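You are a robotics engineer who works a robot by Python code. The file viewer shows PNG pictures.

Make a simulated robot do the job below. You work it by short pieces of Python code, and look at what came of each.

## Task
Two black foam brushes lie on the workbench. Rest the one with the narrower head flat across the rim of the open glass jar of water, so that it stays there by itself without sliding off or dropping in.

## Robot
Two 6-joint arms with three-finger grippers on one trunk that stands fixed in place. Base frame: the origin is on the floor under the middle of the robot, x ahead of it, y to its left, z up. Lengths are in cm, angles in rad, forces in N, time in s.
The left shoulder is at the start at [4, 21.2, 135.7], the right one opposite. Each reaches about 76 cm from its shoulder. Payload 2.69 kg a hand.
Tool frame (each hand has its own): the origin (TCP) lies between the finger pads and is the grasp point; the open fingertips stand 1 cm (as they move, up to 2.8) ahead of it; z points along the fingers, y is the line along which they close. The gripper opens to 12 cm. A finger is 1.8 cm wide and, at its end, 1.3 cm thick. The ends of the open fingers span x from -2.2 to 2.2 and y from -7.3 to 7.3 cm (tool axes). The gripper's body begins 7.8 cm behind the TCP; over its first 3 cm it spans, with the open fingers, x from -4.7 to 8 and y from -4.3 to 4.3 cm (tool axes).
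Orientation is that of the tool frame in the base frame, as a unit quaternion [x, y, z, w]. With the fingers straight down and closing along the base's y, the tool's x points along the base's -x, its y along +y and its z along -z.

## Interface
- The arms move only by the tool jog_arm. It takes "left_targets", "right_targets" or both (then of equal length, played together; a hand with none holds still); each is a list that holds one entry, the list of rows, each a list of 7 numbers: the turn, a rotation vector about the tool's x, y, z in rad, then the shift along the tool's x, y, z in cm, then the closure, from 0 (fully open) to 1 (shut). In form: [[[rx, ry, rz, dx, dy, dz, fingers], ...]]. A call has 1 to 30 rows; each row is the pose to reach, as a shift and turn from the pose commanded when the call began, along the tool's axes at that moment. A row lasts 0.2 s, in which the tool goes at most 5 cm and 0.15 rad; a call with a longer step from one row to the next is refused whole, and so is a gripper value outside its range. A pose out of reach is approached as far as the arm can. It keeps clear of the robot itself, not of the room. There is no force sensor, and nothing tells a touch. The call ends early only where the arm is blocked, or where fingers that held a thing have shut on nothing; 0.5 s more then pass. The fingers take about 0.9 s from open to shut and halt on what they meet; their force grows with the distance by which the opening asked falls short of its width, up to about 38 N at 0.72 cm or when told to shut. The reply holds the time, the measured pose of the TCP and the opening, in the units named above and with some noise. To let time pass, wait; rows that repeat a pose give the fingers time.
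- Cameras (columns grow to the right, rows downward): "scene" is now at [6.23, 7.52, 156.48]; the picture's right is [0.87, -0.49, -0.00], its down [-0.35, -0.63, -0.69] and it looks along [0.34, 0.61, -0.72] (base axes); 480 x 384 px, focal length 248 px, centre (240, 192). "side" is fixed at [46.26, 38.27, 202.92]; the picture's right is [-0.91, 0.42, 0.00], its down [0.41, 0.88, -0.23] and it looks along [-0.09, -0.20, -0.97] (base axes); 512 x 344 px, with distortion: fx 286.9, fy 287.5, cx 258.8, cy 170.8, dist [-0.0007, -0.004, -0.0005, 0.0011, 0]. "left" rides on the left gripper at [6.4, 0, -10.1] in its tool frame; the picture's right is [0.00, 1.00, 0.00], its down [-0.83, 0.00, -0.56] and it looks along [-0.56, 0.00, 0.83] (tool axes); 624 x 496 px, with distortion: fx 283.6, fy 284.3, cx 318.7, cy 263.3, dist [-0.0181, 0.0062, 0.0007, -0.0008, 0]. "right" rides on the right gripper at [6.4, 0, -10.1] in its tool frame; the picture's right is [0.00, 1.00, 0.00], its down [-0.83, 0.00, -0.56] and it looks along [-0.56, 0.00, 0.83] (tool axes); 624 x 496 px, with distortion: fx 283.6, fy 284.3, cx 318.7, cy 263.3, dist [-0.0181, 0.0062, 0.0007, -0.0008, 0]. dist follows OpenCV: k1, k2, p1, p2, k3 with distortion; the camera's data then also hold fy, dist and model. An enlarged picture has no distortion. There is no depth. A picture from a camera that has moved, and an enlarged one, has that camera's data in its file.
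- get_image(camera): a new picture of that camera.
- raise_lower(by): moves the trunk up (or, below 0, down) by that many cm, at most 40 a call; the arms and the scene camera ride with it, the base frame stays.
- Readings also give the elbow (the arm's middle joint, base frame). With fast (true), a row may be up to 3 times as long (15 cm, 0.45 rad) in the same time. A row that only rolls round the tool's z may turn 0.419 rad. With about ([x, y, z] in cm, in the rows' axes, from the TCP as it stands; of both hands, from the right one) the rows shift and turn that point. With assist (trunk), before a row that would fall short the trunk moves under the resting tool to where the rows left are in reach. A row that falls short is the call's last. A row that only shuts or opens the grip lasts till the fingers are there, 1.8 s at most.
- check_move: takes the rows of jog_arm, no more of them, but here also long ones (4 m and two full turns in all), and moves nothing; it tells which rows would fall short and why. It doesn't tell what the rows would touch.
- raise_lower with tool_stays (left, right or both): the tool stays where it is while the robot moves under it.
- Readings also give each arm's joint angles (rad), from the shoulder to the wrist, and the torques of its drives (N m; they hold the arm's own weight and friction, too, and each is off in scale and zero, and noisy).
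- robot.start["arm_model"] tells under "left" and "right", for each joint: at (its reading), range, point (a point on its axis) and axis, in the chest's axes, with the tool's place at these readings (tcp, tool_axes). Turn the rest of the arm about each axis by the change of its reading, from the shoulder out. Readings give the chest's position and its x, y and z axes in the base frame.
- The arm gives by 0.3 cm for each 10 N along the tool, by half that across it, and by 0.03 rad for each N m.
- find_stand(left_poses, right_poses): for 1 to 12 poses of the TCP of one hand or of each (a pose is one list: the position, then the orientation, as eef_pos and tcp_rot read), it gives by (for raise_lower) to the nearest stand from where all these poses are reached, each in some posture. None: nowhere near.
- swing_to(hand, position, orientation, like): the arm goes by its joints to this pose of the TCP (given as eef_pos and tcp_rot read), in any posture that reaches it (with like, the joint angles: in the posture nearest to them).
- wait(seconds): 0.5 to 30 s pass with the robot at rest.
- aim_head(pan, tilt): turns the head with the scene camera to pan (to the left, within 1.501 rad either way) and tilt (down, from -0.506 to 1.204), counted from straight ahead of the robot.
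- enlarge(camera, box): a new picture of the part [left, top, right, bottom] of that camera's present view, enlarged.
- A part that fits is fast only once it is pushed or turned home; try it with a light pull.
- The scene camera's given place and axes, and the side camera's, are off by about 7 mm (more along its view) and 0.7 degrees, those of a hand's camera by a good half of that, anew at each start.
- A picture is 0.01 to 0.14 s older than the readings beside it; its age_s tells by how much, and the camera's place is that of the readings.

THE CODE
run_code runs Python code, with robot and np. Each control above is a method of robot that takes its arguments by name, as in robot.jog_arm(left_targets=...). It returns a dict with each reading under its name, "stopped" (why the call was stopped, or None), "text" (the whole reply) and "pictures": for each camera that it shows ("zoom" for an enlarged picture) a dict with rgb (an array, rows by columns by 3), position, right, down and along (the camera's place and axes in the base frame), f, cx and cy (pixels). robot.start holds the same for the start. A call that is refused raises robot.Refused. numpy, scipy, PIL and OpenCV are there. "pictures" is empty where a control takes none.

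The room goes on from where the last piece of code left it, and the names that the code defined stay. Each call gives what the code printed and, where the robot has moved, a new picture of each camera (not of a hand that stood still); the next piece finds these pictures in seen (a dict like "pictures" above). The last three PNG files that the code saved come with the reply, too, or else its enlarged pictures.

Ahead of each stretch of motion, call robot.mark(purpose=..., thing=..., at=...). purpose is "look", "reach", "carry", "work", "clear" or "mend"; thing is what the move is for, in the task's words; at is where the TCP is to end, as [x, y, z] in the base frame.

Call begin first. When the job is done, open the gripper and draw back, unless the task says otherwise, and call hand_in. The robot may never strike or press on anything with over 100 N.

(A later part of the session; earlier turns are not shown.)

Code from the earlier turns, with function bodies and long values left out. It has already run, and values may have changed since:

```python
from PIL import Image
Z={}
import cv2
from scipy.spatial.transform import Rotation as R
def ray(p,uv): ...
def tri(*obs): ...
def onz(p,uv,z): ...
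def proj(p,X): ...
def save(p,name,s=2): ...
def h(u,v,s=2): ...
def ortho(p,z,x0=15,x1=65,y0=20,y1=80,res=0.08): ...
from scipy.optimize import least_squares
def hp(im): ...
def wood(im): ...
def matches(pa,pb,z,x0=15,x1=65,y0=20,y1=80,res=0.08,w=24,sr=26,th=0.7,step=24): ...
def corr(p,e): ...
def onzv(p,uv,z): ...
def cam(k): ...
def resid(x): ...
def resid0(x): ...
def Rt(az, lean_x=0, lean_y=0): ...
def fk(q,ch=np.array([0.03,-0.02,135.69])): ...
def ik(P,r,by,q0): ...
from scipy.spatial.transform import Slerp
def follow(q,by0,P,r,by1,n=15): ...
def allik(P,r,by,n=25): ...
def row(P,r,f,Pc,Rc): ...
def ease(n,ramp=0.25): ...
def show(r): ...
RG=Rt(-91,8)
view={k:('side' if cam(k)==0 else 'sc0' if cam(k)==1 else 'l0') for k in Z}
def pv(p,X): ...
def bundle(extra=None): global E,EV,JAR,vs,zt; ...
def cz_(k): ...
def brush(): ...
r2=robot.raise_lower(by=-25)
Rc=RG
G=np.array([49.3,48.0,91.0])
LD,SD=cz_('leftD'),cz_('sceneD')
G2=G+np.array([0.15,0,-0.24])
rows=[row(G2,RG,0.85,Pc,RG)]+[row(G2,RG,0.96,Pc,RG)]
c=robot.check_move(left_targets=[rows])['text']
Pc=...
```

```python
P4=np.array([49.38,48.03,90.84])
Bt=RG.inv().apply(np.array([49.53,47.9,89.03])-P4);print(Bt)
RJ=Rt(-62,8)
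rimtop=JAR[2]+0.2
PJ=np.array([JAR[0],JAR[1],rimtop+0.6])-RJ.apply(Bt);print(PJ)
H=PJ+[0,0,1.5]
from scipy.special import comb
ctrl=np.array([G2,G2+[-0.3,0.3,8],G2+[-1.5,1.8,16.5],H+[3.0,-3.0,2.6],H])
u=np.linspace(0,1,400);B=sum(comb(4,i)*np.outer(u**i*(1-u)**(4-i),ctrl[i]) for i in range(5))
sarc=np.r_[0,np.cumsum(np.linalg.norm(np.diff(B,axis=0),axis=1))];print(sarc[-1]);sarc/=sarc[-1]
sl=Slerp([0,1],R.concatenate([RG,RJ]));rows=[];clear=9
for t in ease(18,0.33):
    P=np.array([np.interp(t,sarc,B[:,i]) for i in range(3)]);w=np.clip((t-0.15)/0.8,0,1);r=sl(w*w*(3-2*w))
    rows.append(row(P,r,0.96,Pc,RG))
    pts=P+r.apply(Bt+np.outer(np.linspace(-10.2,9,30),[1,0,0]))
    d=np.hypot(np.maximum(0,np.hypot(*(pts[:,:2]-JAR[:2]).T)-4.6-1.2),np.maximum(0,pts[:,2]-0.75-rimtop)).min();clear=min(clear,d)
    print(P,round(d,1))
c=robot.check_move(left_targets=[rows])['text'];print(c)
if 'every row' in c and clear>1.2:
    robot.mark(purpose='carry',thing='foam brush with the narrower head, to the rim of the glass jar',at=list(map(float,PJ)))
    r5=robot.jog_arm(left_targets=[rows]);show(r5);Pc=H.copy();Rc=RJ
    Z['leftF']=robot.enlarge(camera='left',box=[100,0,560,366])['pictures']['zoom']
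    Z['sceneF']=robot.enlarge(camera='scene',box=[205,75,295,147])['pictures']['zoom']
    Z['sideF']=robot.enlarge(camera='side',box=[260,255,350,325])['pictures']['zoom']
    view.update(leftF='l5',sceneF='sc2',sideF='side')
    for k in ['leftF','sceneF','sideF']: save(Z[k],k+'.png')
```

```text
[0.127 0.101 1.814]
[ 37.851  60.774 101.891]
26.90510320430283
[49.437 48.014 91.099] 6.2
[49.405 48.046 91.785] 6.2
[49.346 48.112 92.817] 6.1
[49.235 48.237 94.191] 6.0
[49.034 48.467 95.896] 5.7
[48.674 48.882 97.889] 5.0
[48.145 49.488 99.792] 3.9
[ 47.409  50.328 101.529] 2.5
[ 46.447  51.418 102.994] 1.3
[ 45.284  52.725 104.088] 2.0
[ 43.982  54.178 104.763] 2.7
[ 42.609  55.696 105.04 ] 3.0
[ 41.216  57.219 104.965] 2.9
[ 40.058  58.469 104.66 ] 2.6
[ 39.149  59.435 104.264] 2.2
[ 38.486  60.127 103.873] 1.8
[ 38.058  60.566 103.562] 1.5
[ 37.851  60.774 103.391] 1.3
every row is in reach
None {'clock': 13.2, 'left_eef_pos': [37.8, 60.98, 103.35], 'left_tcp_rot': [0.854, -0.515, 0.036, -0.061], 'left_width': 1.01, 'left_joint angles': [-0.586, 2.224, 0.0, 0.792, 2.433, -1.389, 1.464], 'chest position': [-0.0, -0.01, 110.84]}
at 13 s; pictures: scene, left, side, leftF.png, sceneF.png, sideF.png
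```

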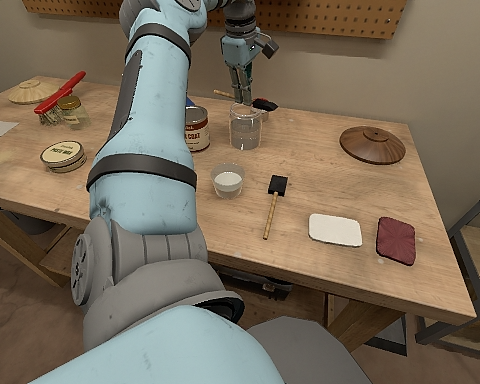

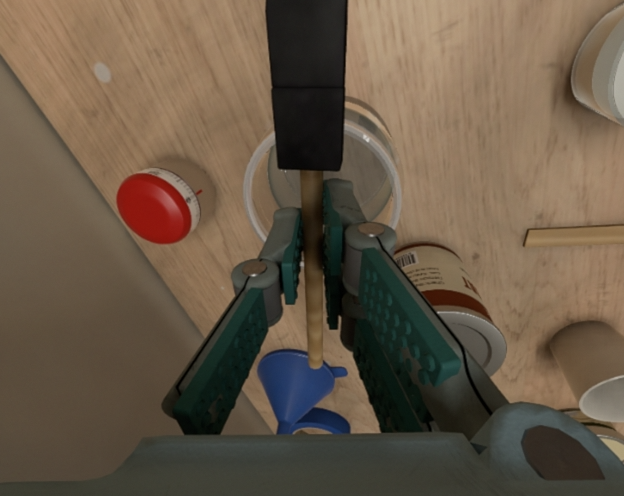

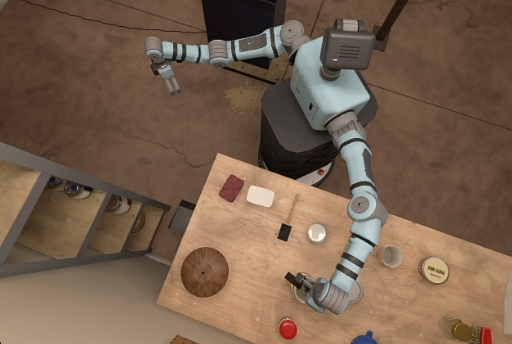

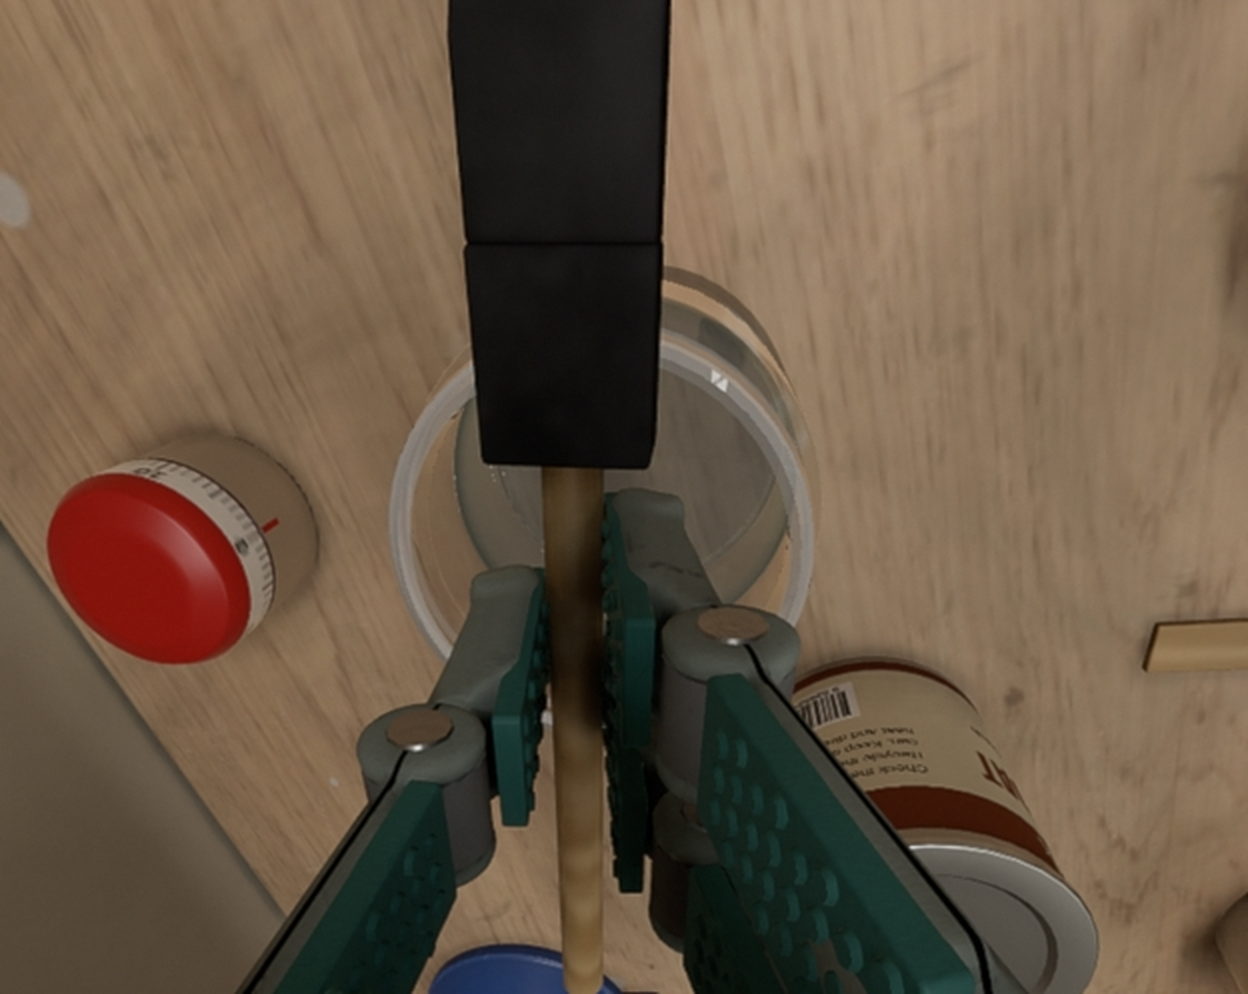

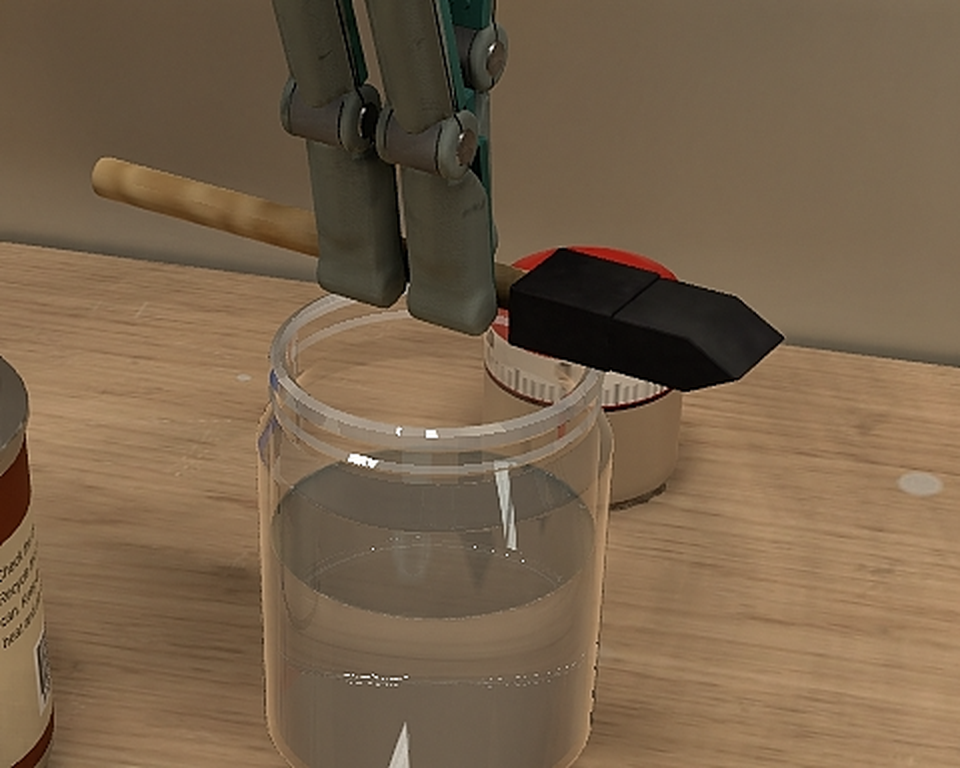

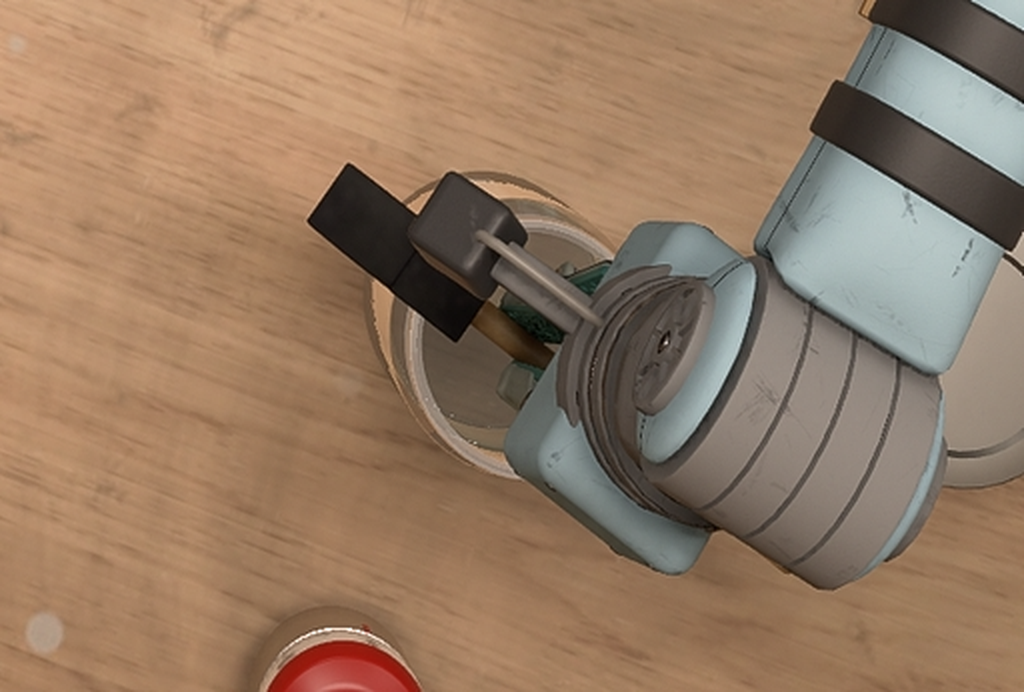

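```python
LF,SF,DF=cz_('leftF'),cz_('sceneF'),cz_('sideF')
rl=[h(*x) for x in [(465,384),(425,430),(402,500),(408,580),(440,645),(670,354),(719,380),(770,435),(800,510),(801,575),(788,612),(547,717)]]
rs=[h(*x) for x in [(325,305),(292,327),(279,358),(297,393),(345,420),(400,433),(432,436),(500,433),(560,412),(590,382)]]
def f(x):
    return np.concatenate([np.hypot(*(onzv(p,uv,x[2])[:,:2]-x[:2]).T)-x[3] for p,uv in [(LF,rl),(SF,rs)]])
s=least_squares(f,JAR);print(s.x,np.abs(s.fun).max(),JAR);J2=s.x
a=tri((LF,h(649,468)),(SF,h(511,286)));b=tri((LF,h(483,462)),(SF,h(558,248)));print(a,b)
print('seam',tri((LF,h(659,243)),(SF,h(613,316))),tri((LF,h(466,243)),(SF,h(660,276))))
print('tip',tri((DF,h(308,219)),(SF,h(785,338))),tri((DF,h(348,163)),(SF,h(739,379))))
e=tri((LF,h(583,985)),(SF,h(101,177)));print('end',e)
o,v=ray(SF,h(509,338));t=np.dot(a[0][:2]-o[:2],v[:2])/np.dot(v[:2],v[:2]);print('head bottom',o+t*v)
m=(a[0]+b[0])/2;ax=(m-e[0])[:2];ax/=np.linalg.norm(ax);n=np.array([-ax[1],ax[0]])
print('along',(m[:2]-J2[:2])@ax,'lateral',(m[:2]-J2[:2])@n,ax,n)
# rim section overlay
Z['sceneF2']=robot.enlarge(camera='scene',box=[226,94,270,129])['pictures']['zoom'];view['sceneF2']='sc2'
im=cv2.resize(Z['sceneF2']['rgb'],None,fx=2,fy=2,interpolation=cv2.INTER_CUBIC)
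th=np.linspace(0,2*np.pi,60)
for dz,col in [(0,(255,0,0)),(0.2,(0,255,0))]:
    for u_ in pv(cz_('sceneF2'),np.stack([J2[0]+J2[3]*np.cos(th),J2[1]+J2[3]*np.sin(th),0*th+J2[2]+dz],1)):
        cv2.circle(im,tuple(int(round(k)) for k in (u_+.5)*2-.5),1,col,-1)
Image.fromarray(im).save('ov.png')
```

```text
[38.173 60.854 99.194  3.991] 0.0914995324683896 [38.045 60.733 99.281  3.992]
(array([ 38.366,  57.911, 102.262]), [0.04, 0.04]) (array([ 40.509,  59.121, 102.185]), [0.02, 0.02])
seam (array([ 39.642,  55.464, 102.263]), [0.04, 0.04]) (array([ 41.798,  56.646, 102.224]), [0.0, 0.0])
tip (array([ 43.225,  53.442, 101.726]), [0.01, 0.01]) (array([ 41.207,  52.409, 101.689]), [0.01, 0.01])
end (array([ 33.326,  70.07 , 101.305]), [0.07, 0.07])
head bottom [ 38.399  57.89  100.946]
along 2.658657961625829 lateral 0.024179065059133836 [ 0.468 -0.884] [0.884 0.468]
at 13 s; pictures: ov.png
```

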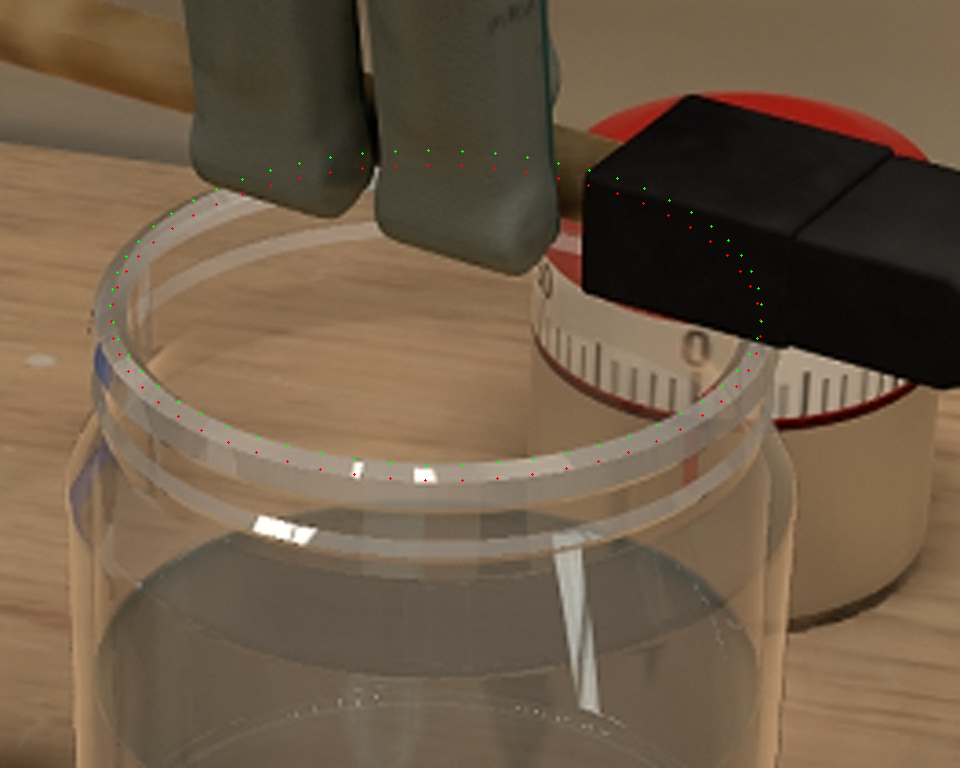

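```python
D=Pc+np.r_[0.27*ax,-1.5]
rows=[row(Pc+(D-Pc)*t,RJ,0.96,Pc,Rc) for t in [0.2,0.5,0.78,0.94,1.0]]
c=robot.check_move(left_targets=[rows])['text'];print(c)
if 'every row' in c:
    robot.mark(purpose='carry',thing='foam brush with the narrower head, onto the rim of the glass jar',at=list(map(float,D)))
    r6=robot.jog_arm(left_targets=[rows]);show(r6);Pc=D.copy();print(r5['left_joint torques'],r6['left_joint torques'])
    Z['leftG']=robot.enlarge(camera='left',box=[100,0,560,366])['pictures']['zoom']
    Z['sceneG']=robot.enlarge(camera='scene',box=[205,75,295,147])['pictures']['zoom']
    view.update(leftG='l6',sceneG='sc2')
    for k in ['leftG','sceneG']: save(Z[k],k+'.png')
```

```text
every row is in reach
None {'clock': 14.5, 'left_eef_pos': [37.82, 60.62, 101.78], 'left_tcp_rot': [0.854, -0.515, 0.036, -0.061], 'left_width': 1.01, 'left_joint angles': [-0.578, 2.204, 0.0, 0.859, 2.403, -1.337, 1.499], 'chest position': [-0.0, -0.03, 110.84]}
[8.75, 10.36, 0.23, -3.6, 0.0, 0.25, 0.02] [8.95, 10.43, 0.35, -3.16, 0.08, 0.18, -0.04]
at 14 s; pictures: scene, left, side, leftG.png, sceneG.png
```

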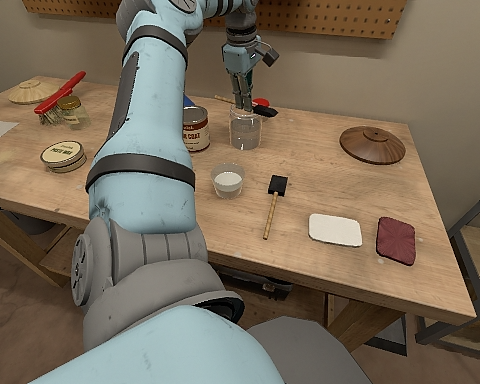

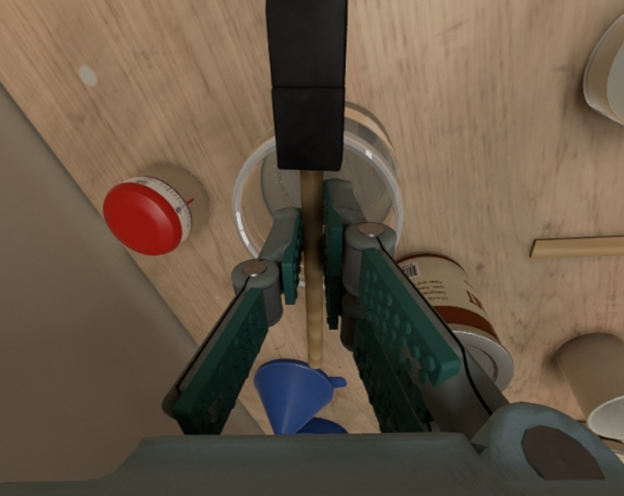

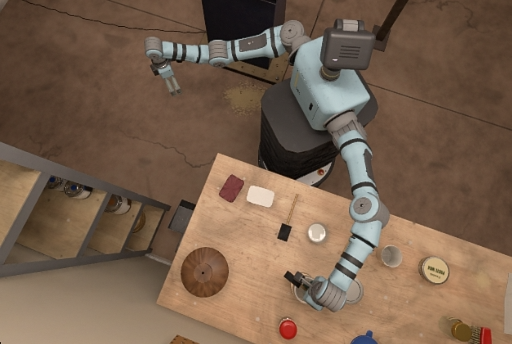

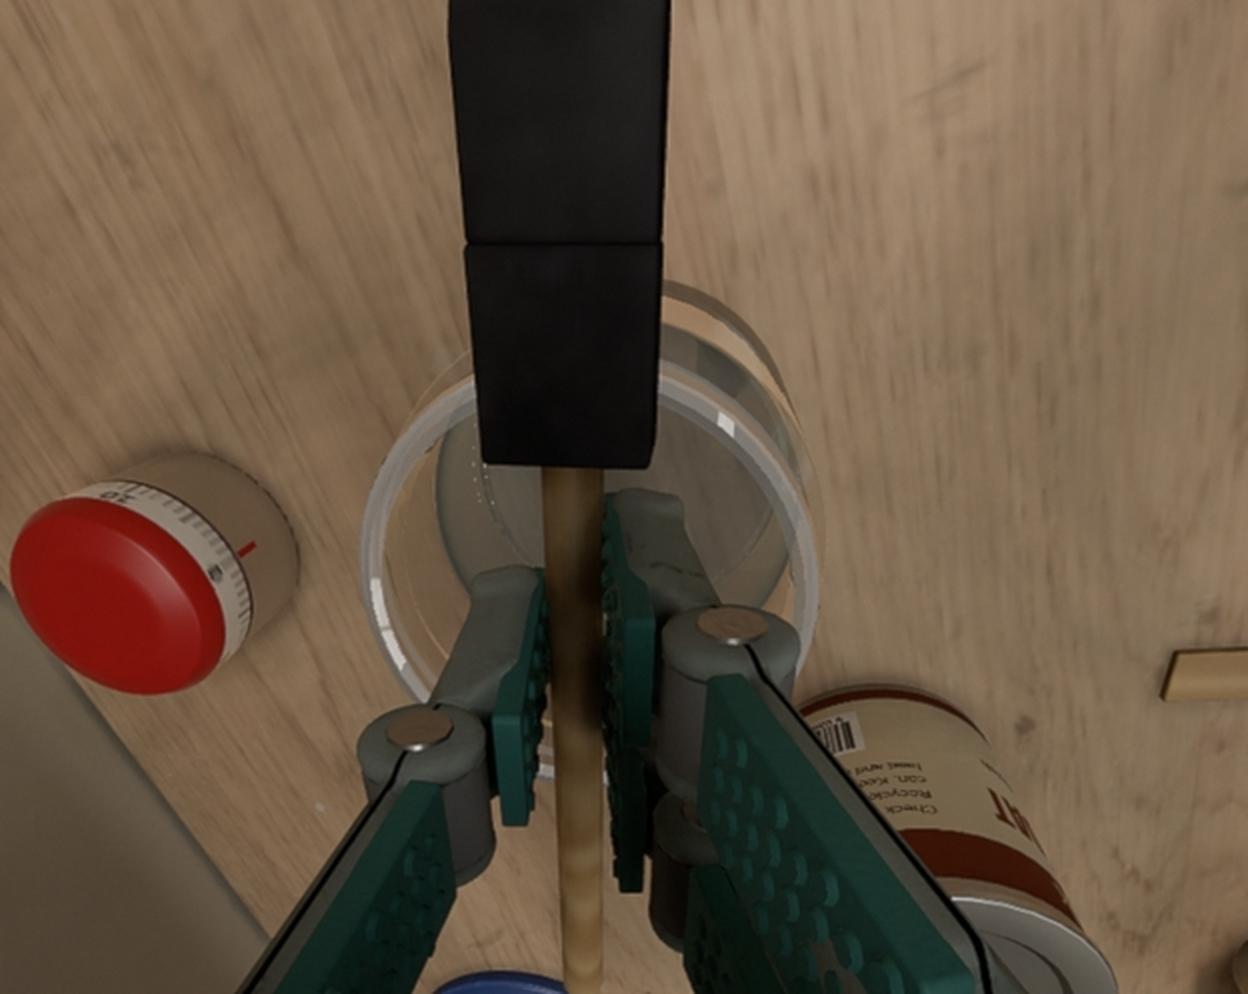

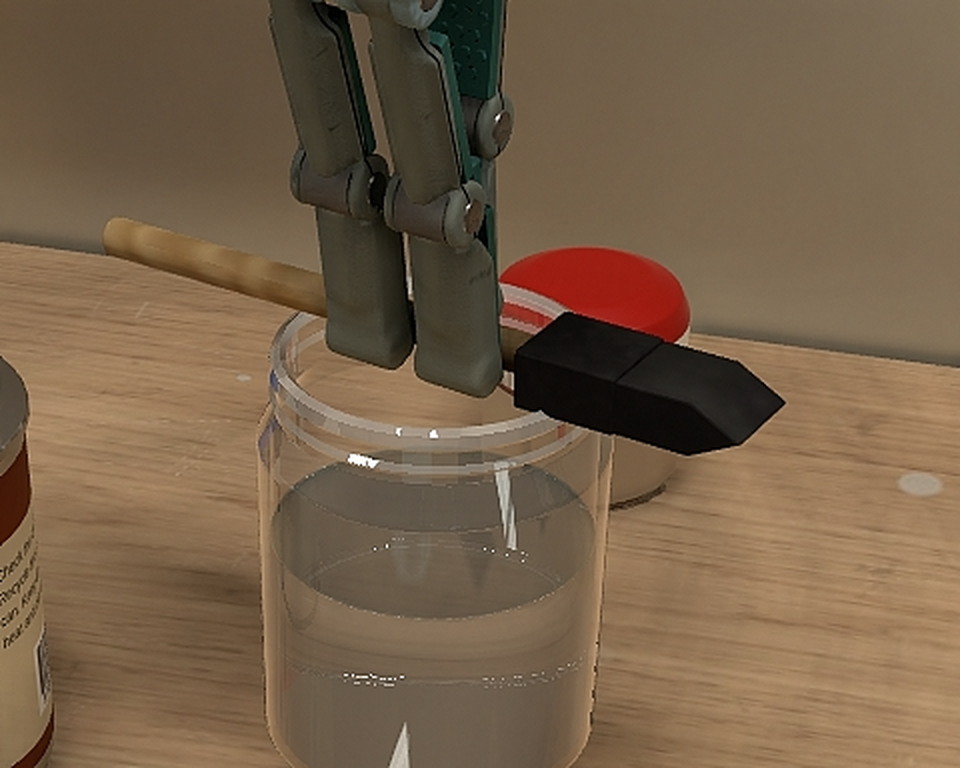

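```python
robot.mark(purpose='clear',thing='foam brush with the narrower head',at=list(map(float,D)))
r7=robot.jog_arm(left_targets=[[[0,0,0,0,0,0,0.8]]]);show(r7)
Z['leftH']=robot.enlarge(camera='left',box=[100,0,560,366])['pictures']['zoom']
Z['sceneH']=robot.enlarge(camera='scene',box=[205,75,295,147])['pictures']['zoom']
for k in ['leftH','sceneH']: save(Z[k],k+'.png')
```

```text
None {'clock': 15.1, 'left_eef_pos': [37.91, 60.61, 101.81], 'left_tcp_rot': [0.854, -0.515, 0.036, -0.062], 'left_width': 2.37, 'left_joint angles': [-0.571, 2.203, 0.0, 0.869, 2.398, -1.335, 1.504], 'chest position': [0.01, -0.02, 110.84]}
at 15 s; pictures: scene, left, side, leftH.png, sceneH.png
```

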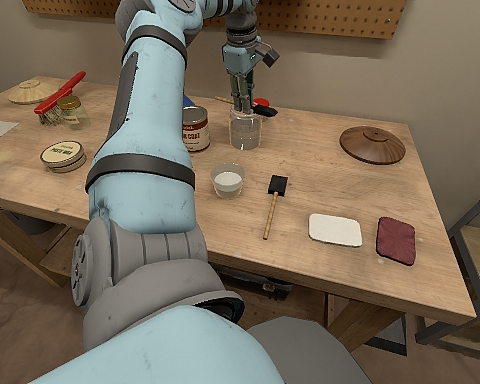

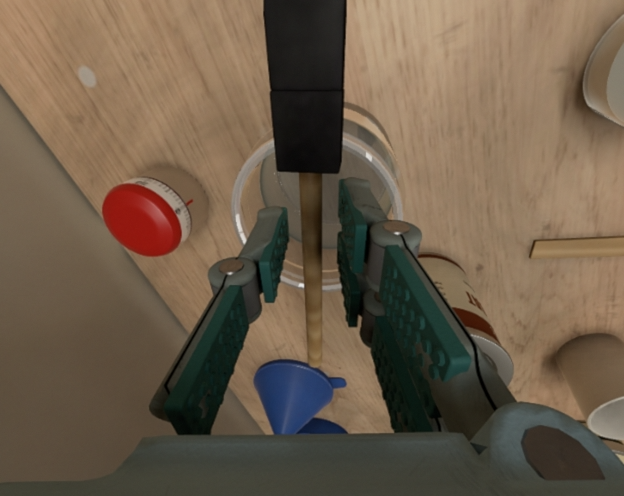

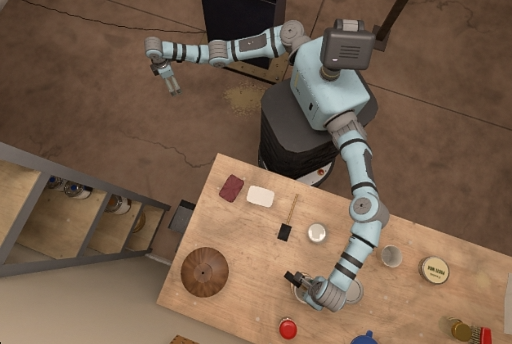

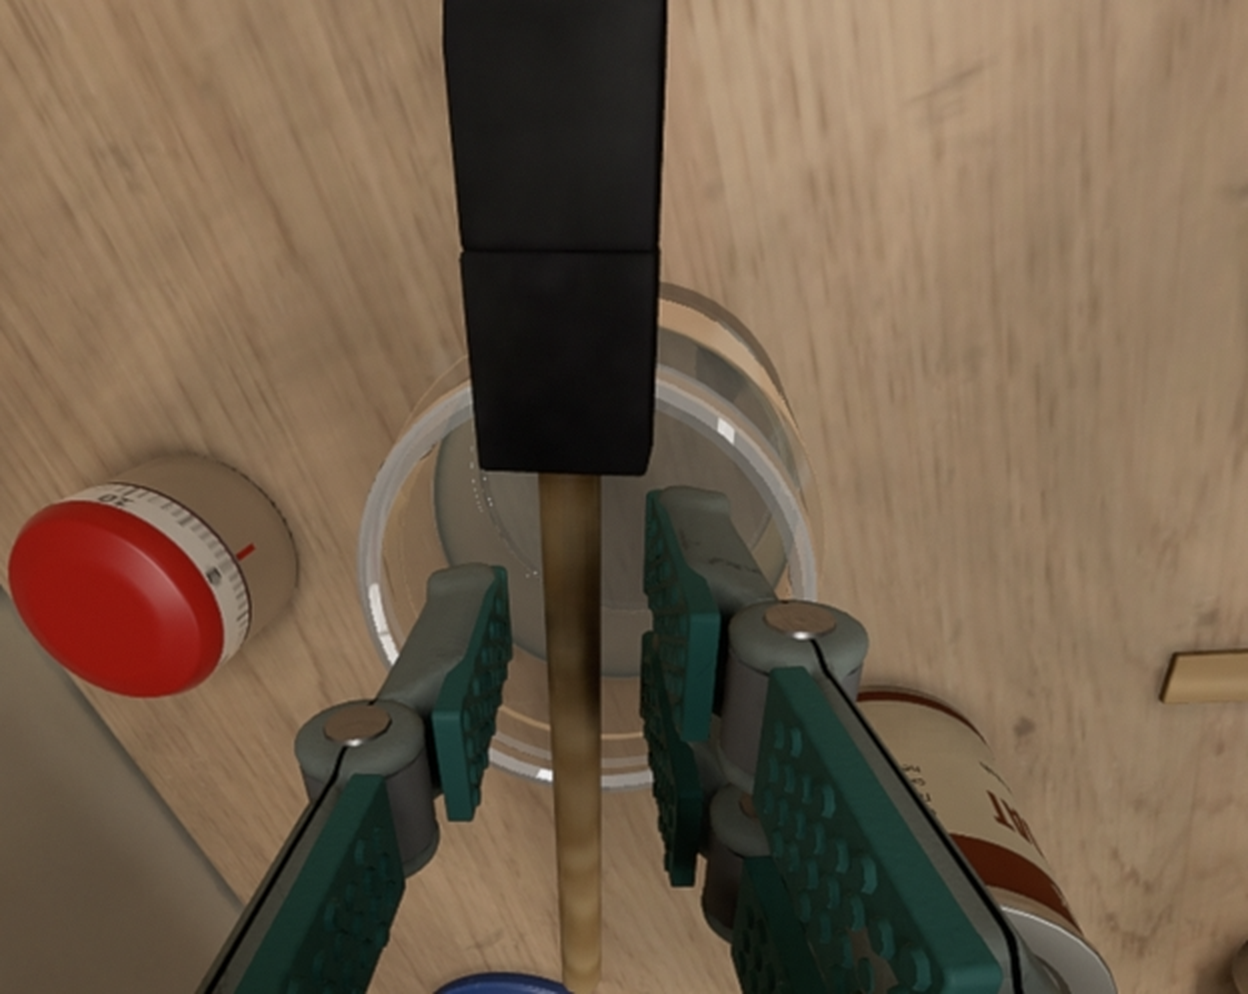

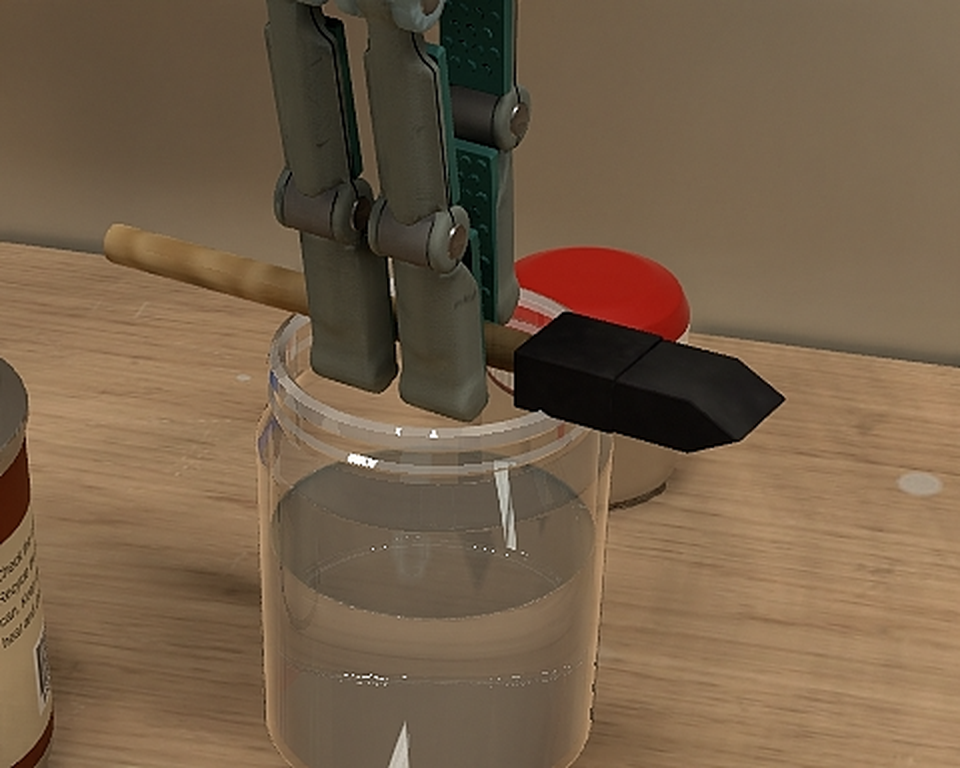

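```python
up=-RJ.apply([0,0,1]);End=np.array([29.5,54.5,113.5])
ctrl=np.array([Pc,Pc+5*up,End+[3.5,2.5,-3],End])
u=np.linspace(0,1,400);B=sum(comb(3,i)*np.outer(u**i*(1-u)**(3-i),ctrl[i]) for i in range(4))
sarc=np.r_[0,np.cumsum(np.linalg.norm(np.diff(B,axis=0),axis=1))];sarc/=sarc[-1]
rows=[]
for t in ease(11,0.4):
    P=np.array([np.interp(t,sarc,B[:,i]) for i in range(3)]);fcl=0.8*(1-np.clip((t-0.2)/0.75,0,1))
    rows.append(row(P,RJ,fcl,Pc,Rc));print(P,round(fcl,2))
c=robot.check_move(left_targets=[rows])['text'];print(c)
if 'every row' in c:
    robot.mark(purpose='clear',thing='foam brush with the narrower head',at=list(map(float,End)))
    r8=robot.jog_arm(left_targets=[rows]);show(r8);Pc=End.copy()
    Z['sceneI']=robot.enlarge(camera='scene',box=[205,75,295,147])['pictures']['zoom']
    Z['sideI']=robot.enlarge(camera='side',box=[260,255,350,325])['pictures']['zoom']
    for k in ['sceneI','sideI']: save(Z[k],k+'.png')
```

```text
[ 37.915  60.5   102.312] 0.8
[ 37.72   60.378 103.209] 0.8
[ 37.273  60.075 104.53 ] 0.8
[ 36.446  59.496 106.17 ] 0.7
[ 35.289  58.669 107.85 ] 0.55
[ 33.99   57.734 109.362] 0.41
[ 32.605  56.733 110.752] 0.26
[ 31.348  55.827 111.9  ] 0.13
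[ 30.403  55.146 112.725] 0.04
[ 29.785  54.704 113.256] 0.0
[ 29.5  54.5 113.5] 0.0
every row is in reach
None {'clock': 17.8, 'left_eef_pos': [29.5, 54.67, 113.43], 'left_tcp_rot': [0.855, -0.513, 0.038, -0.062], 'left_width': 12.02, 'left_joint angles': [0.098, 2.176, 0.0, 1.281, 2.1, -1.688, 1.808], 'chest position': [0.02, -0.02, 110.84]}
at 18 s; pictures: scene, left, side, sceneI.png, sideI.png
```

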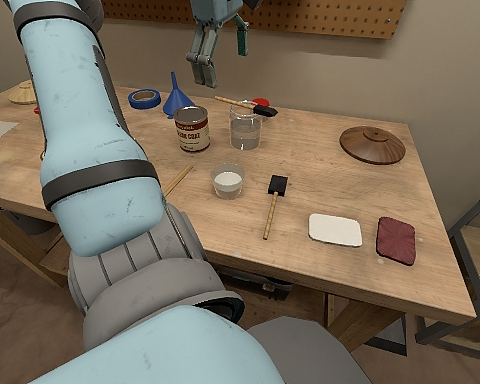

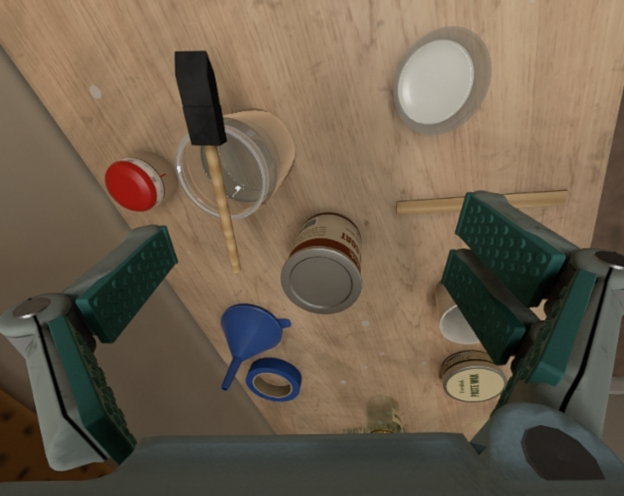

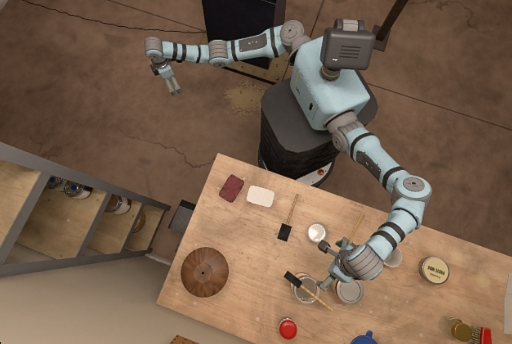

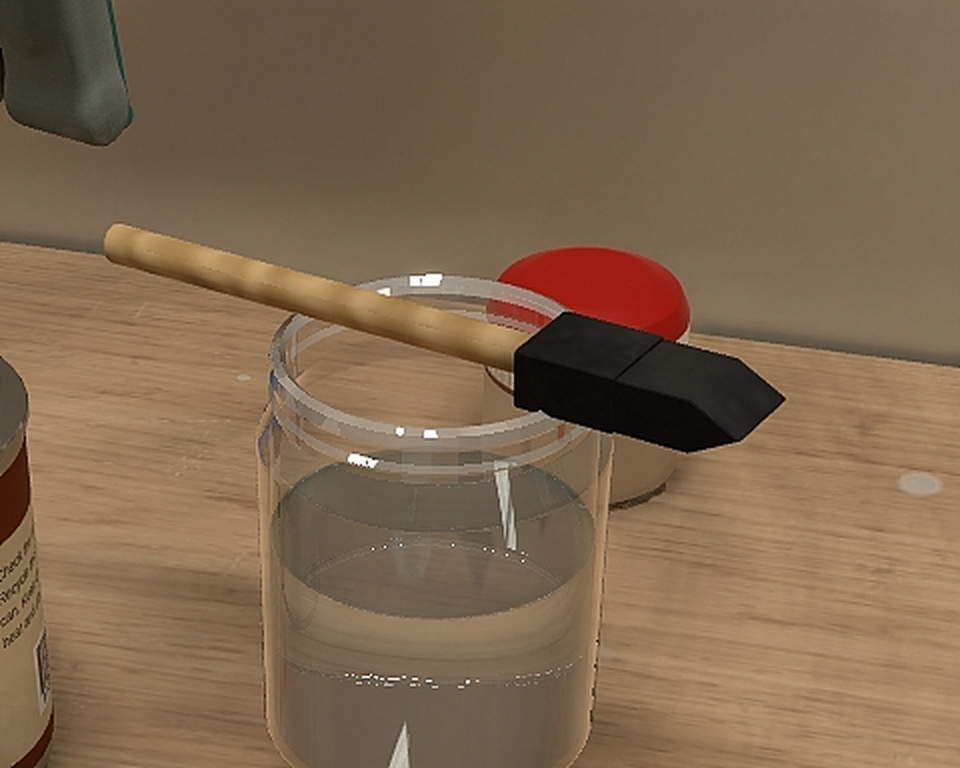

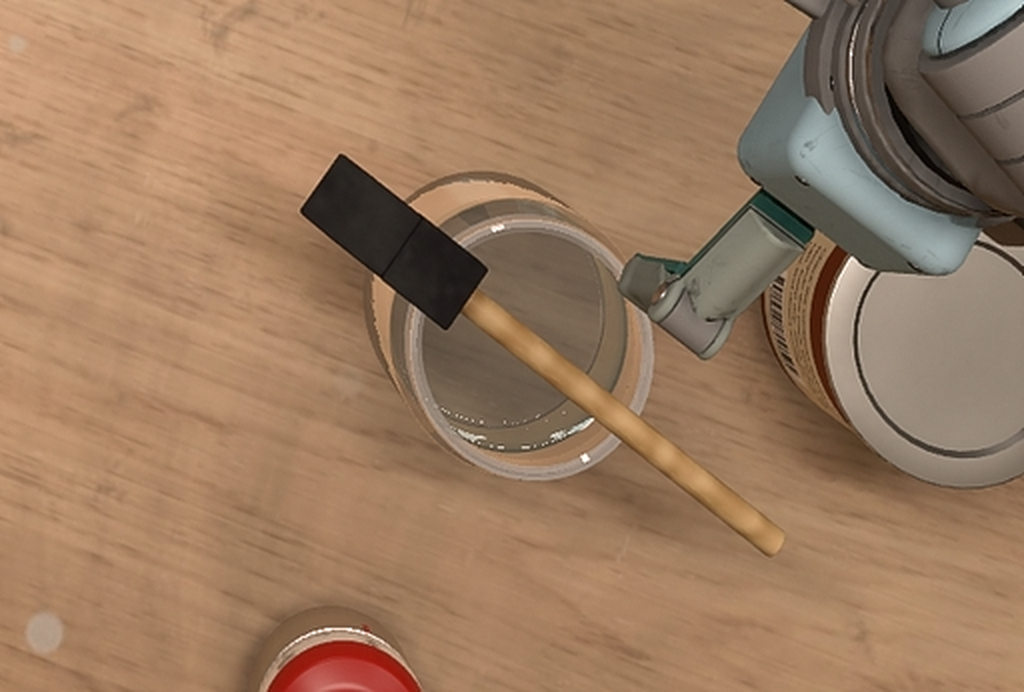

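Request:
hand_in()

```text
Handed in.
```

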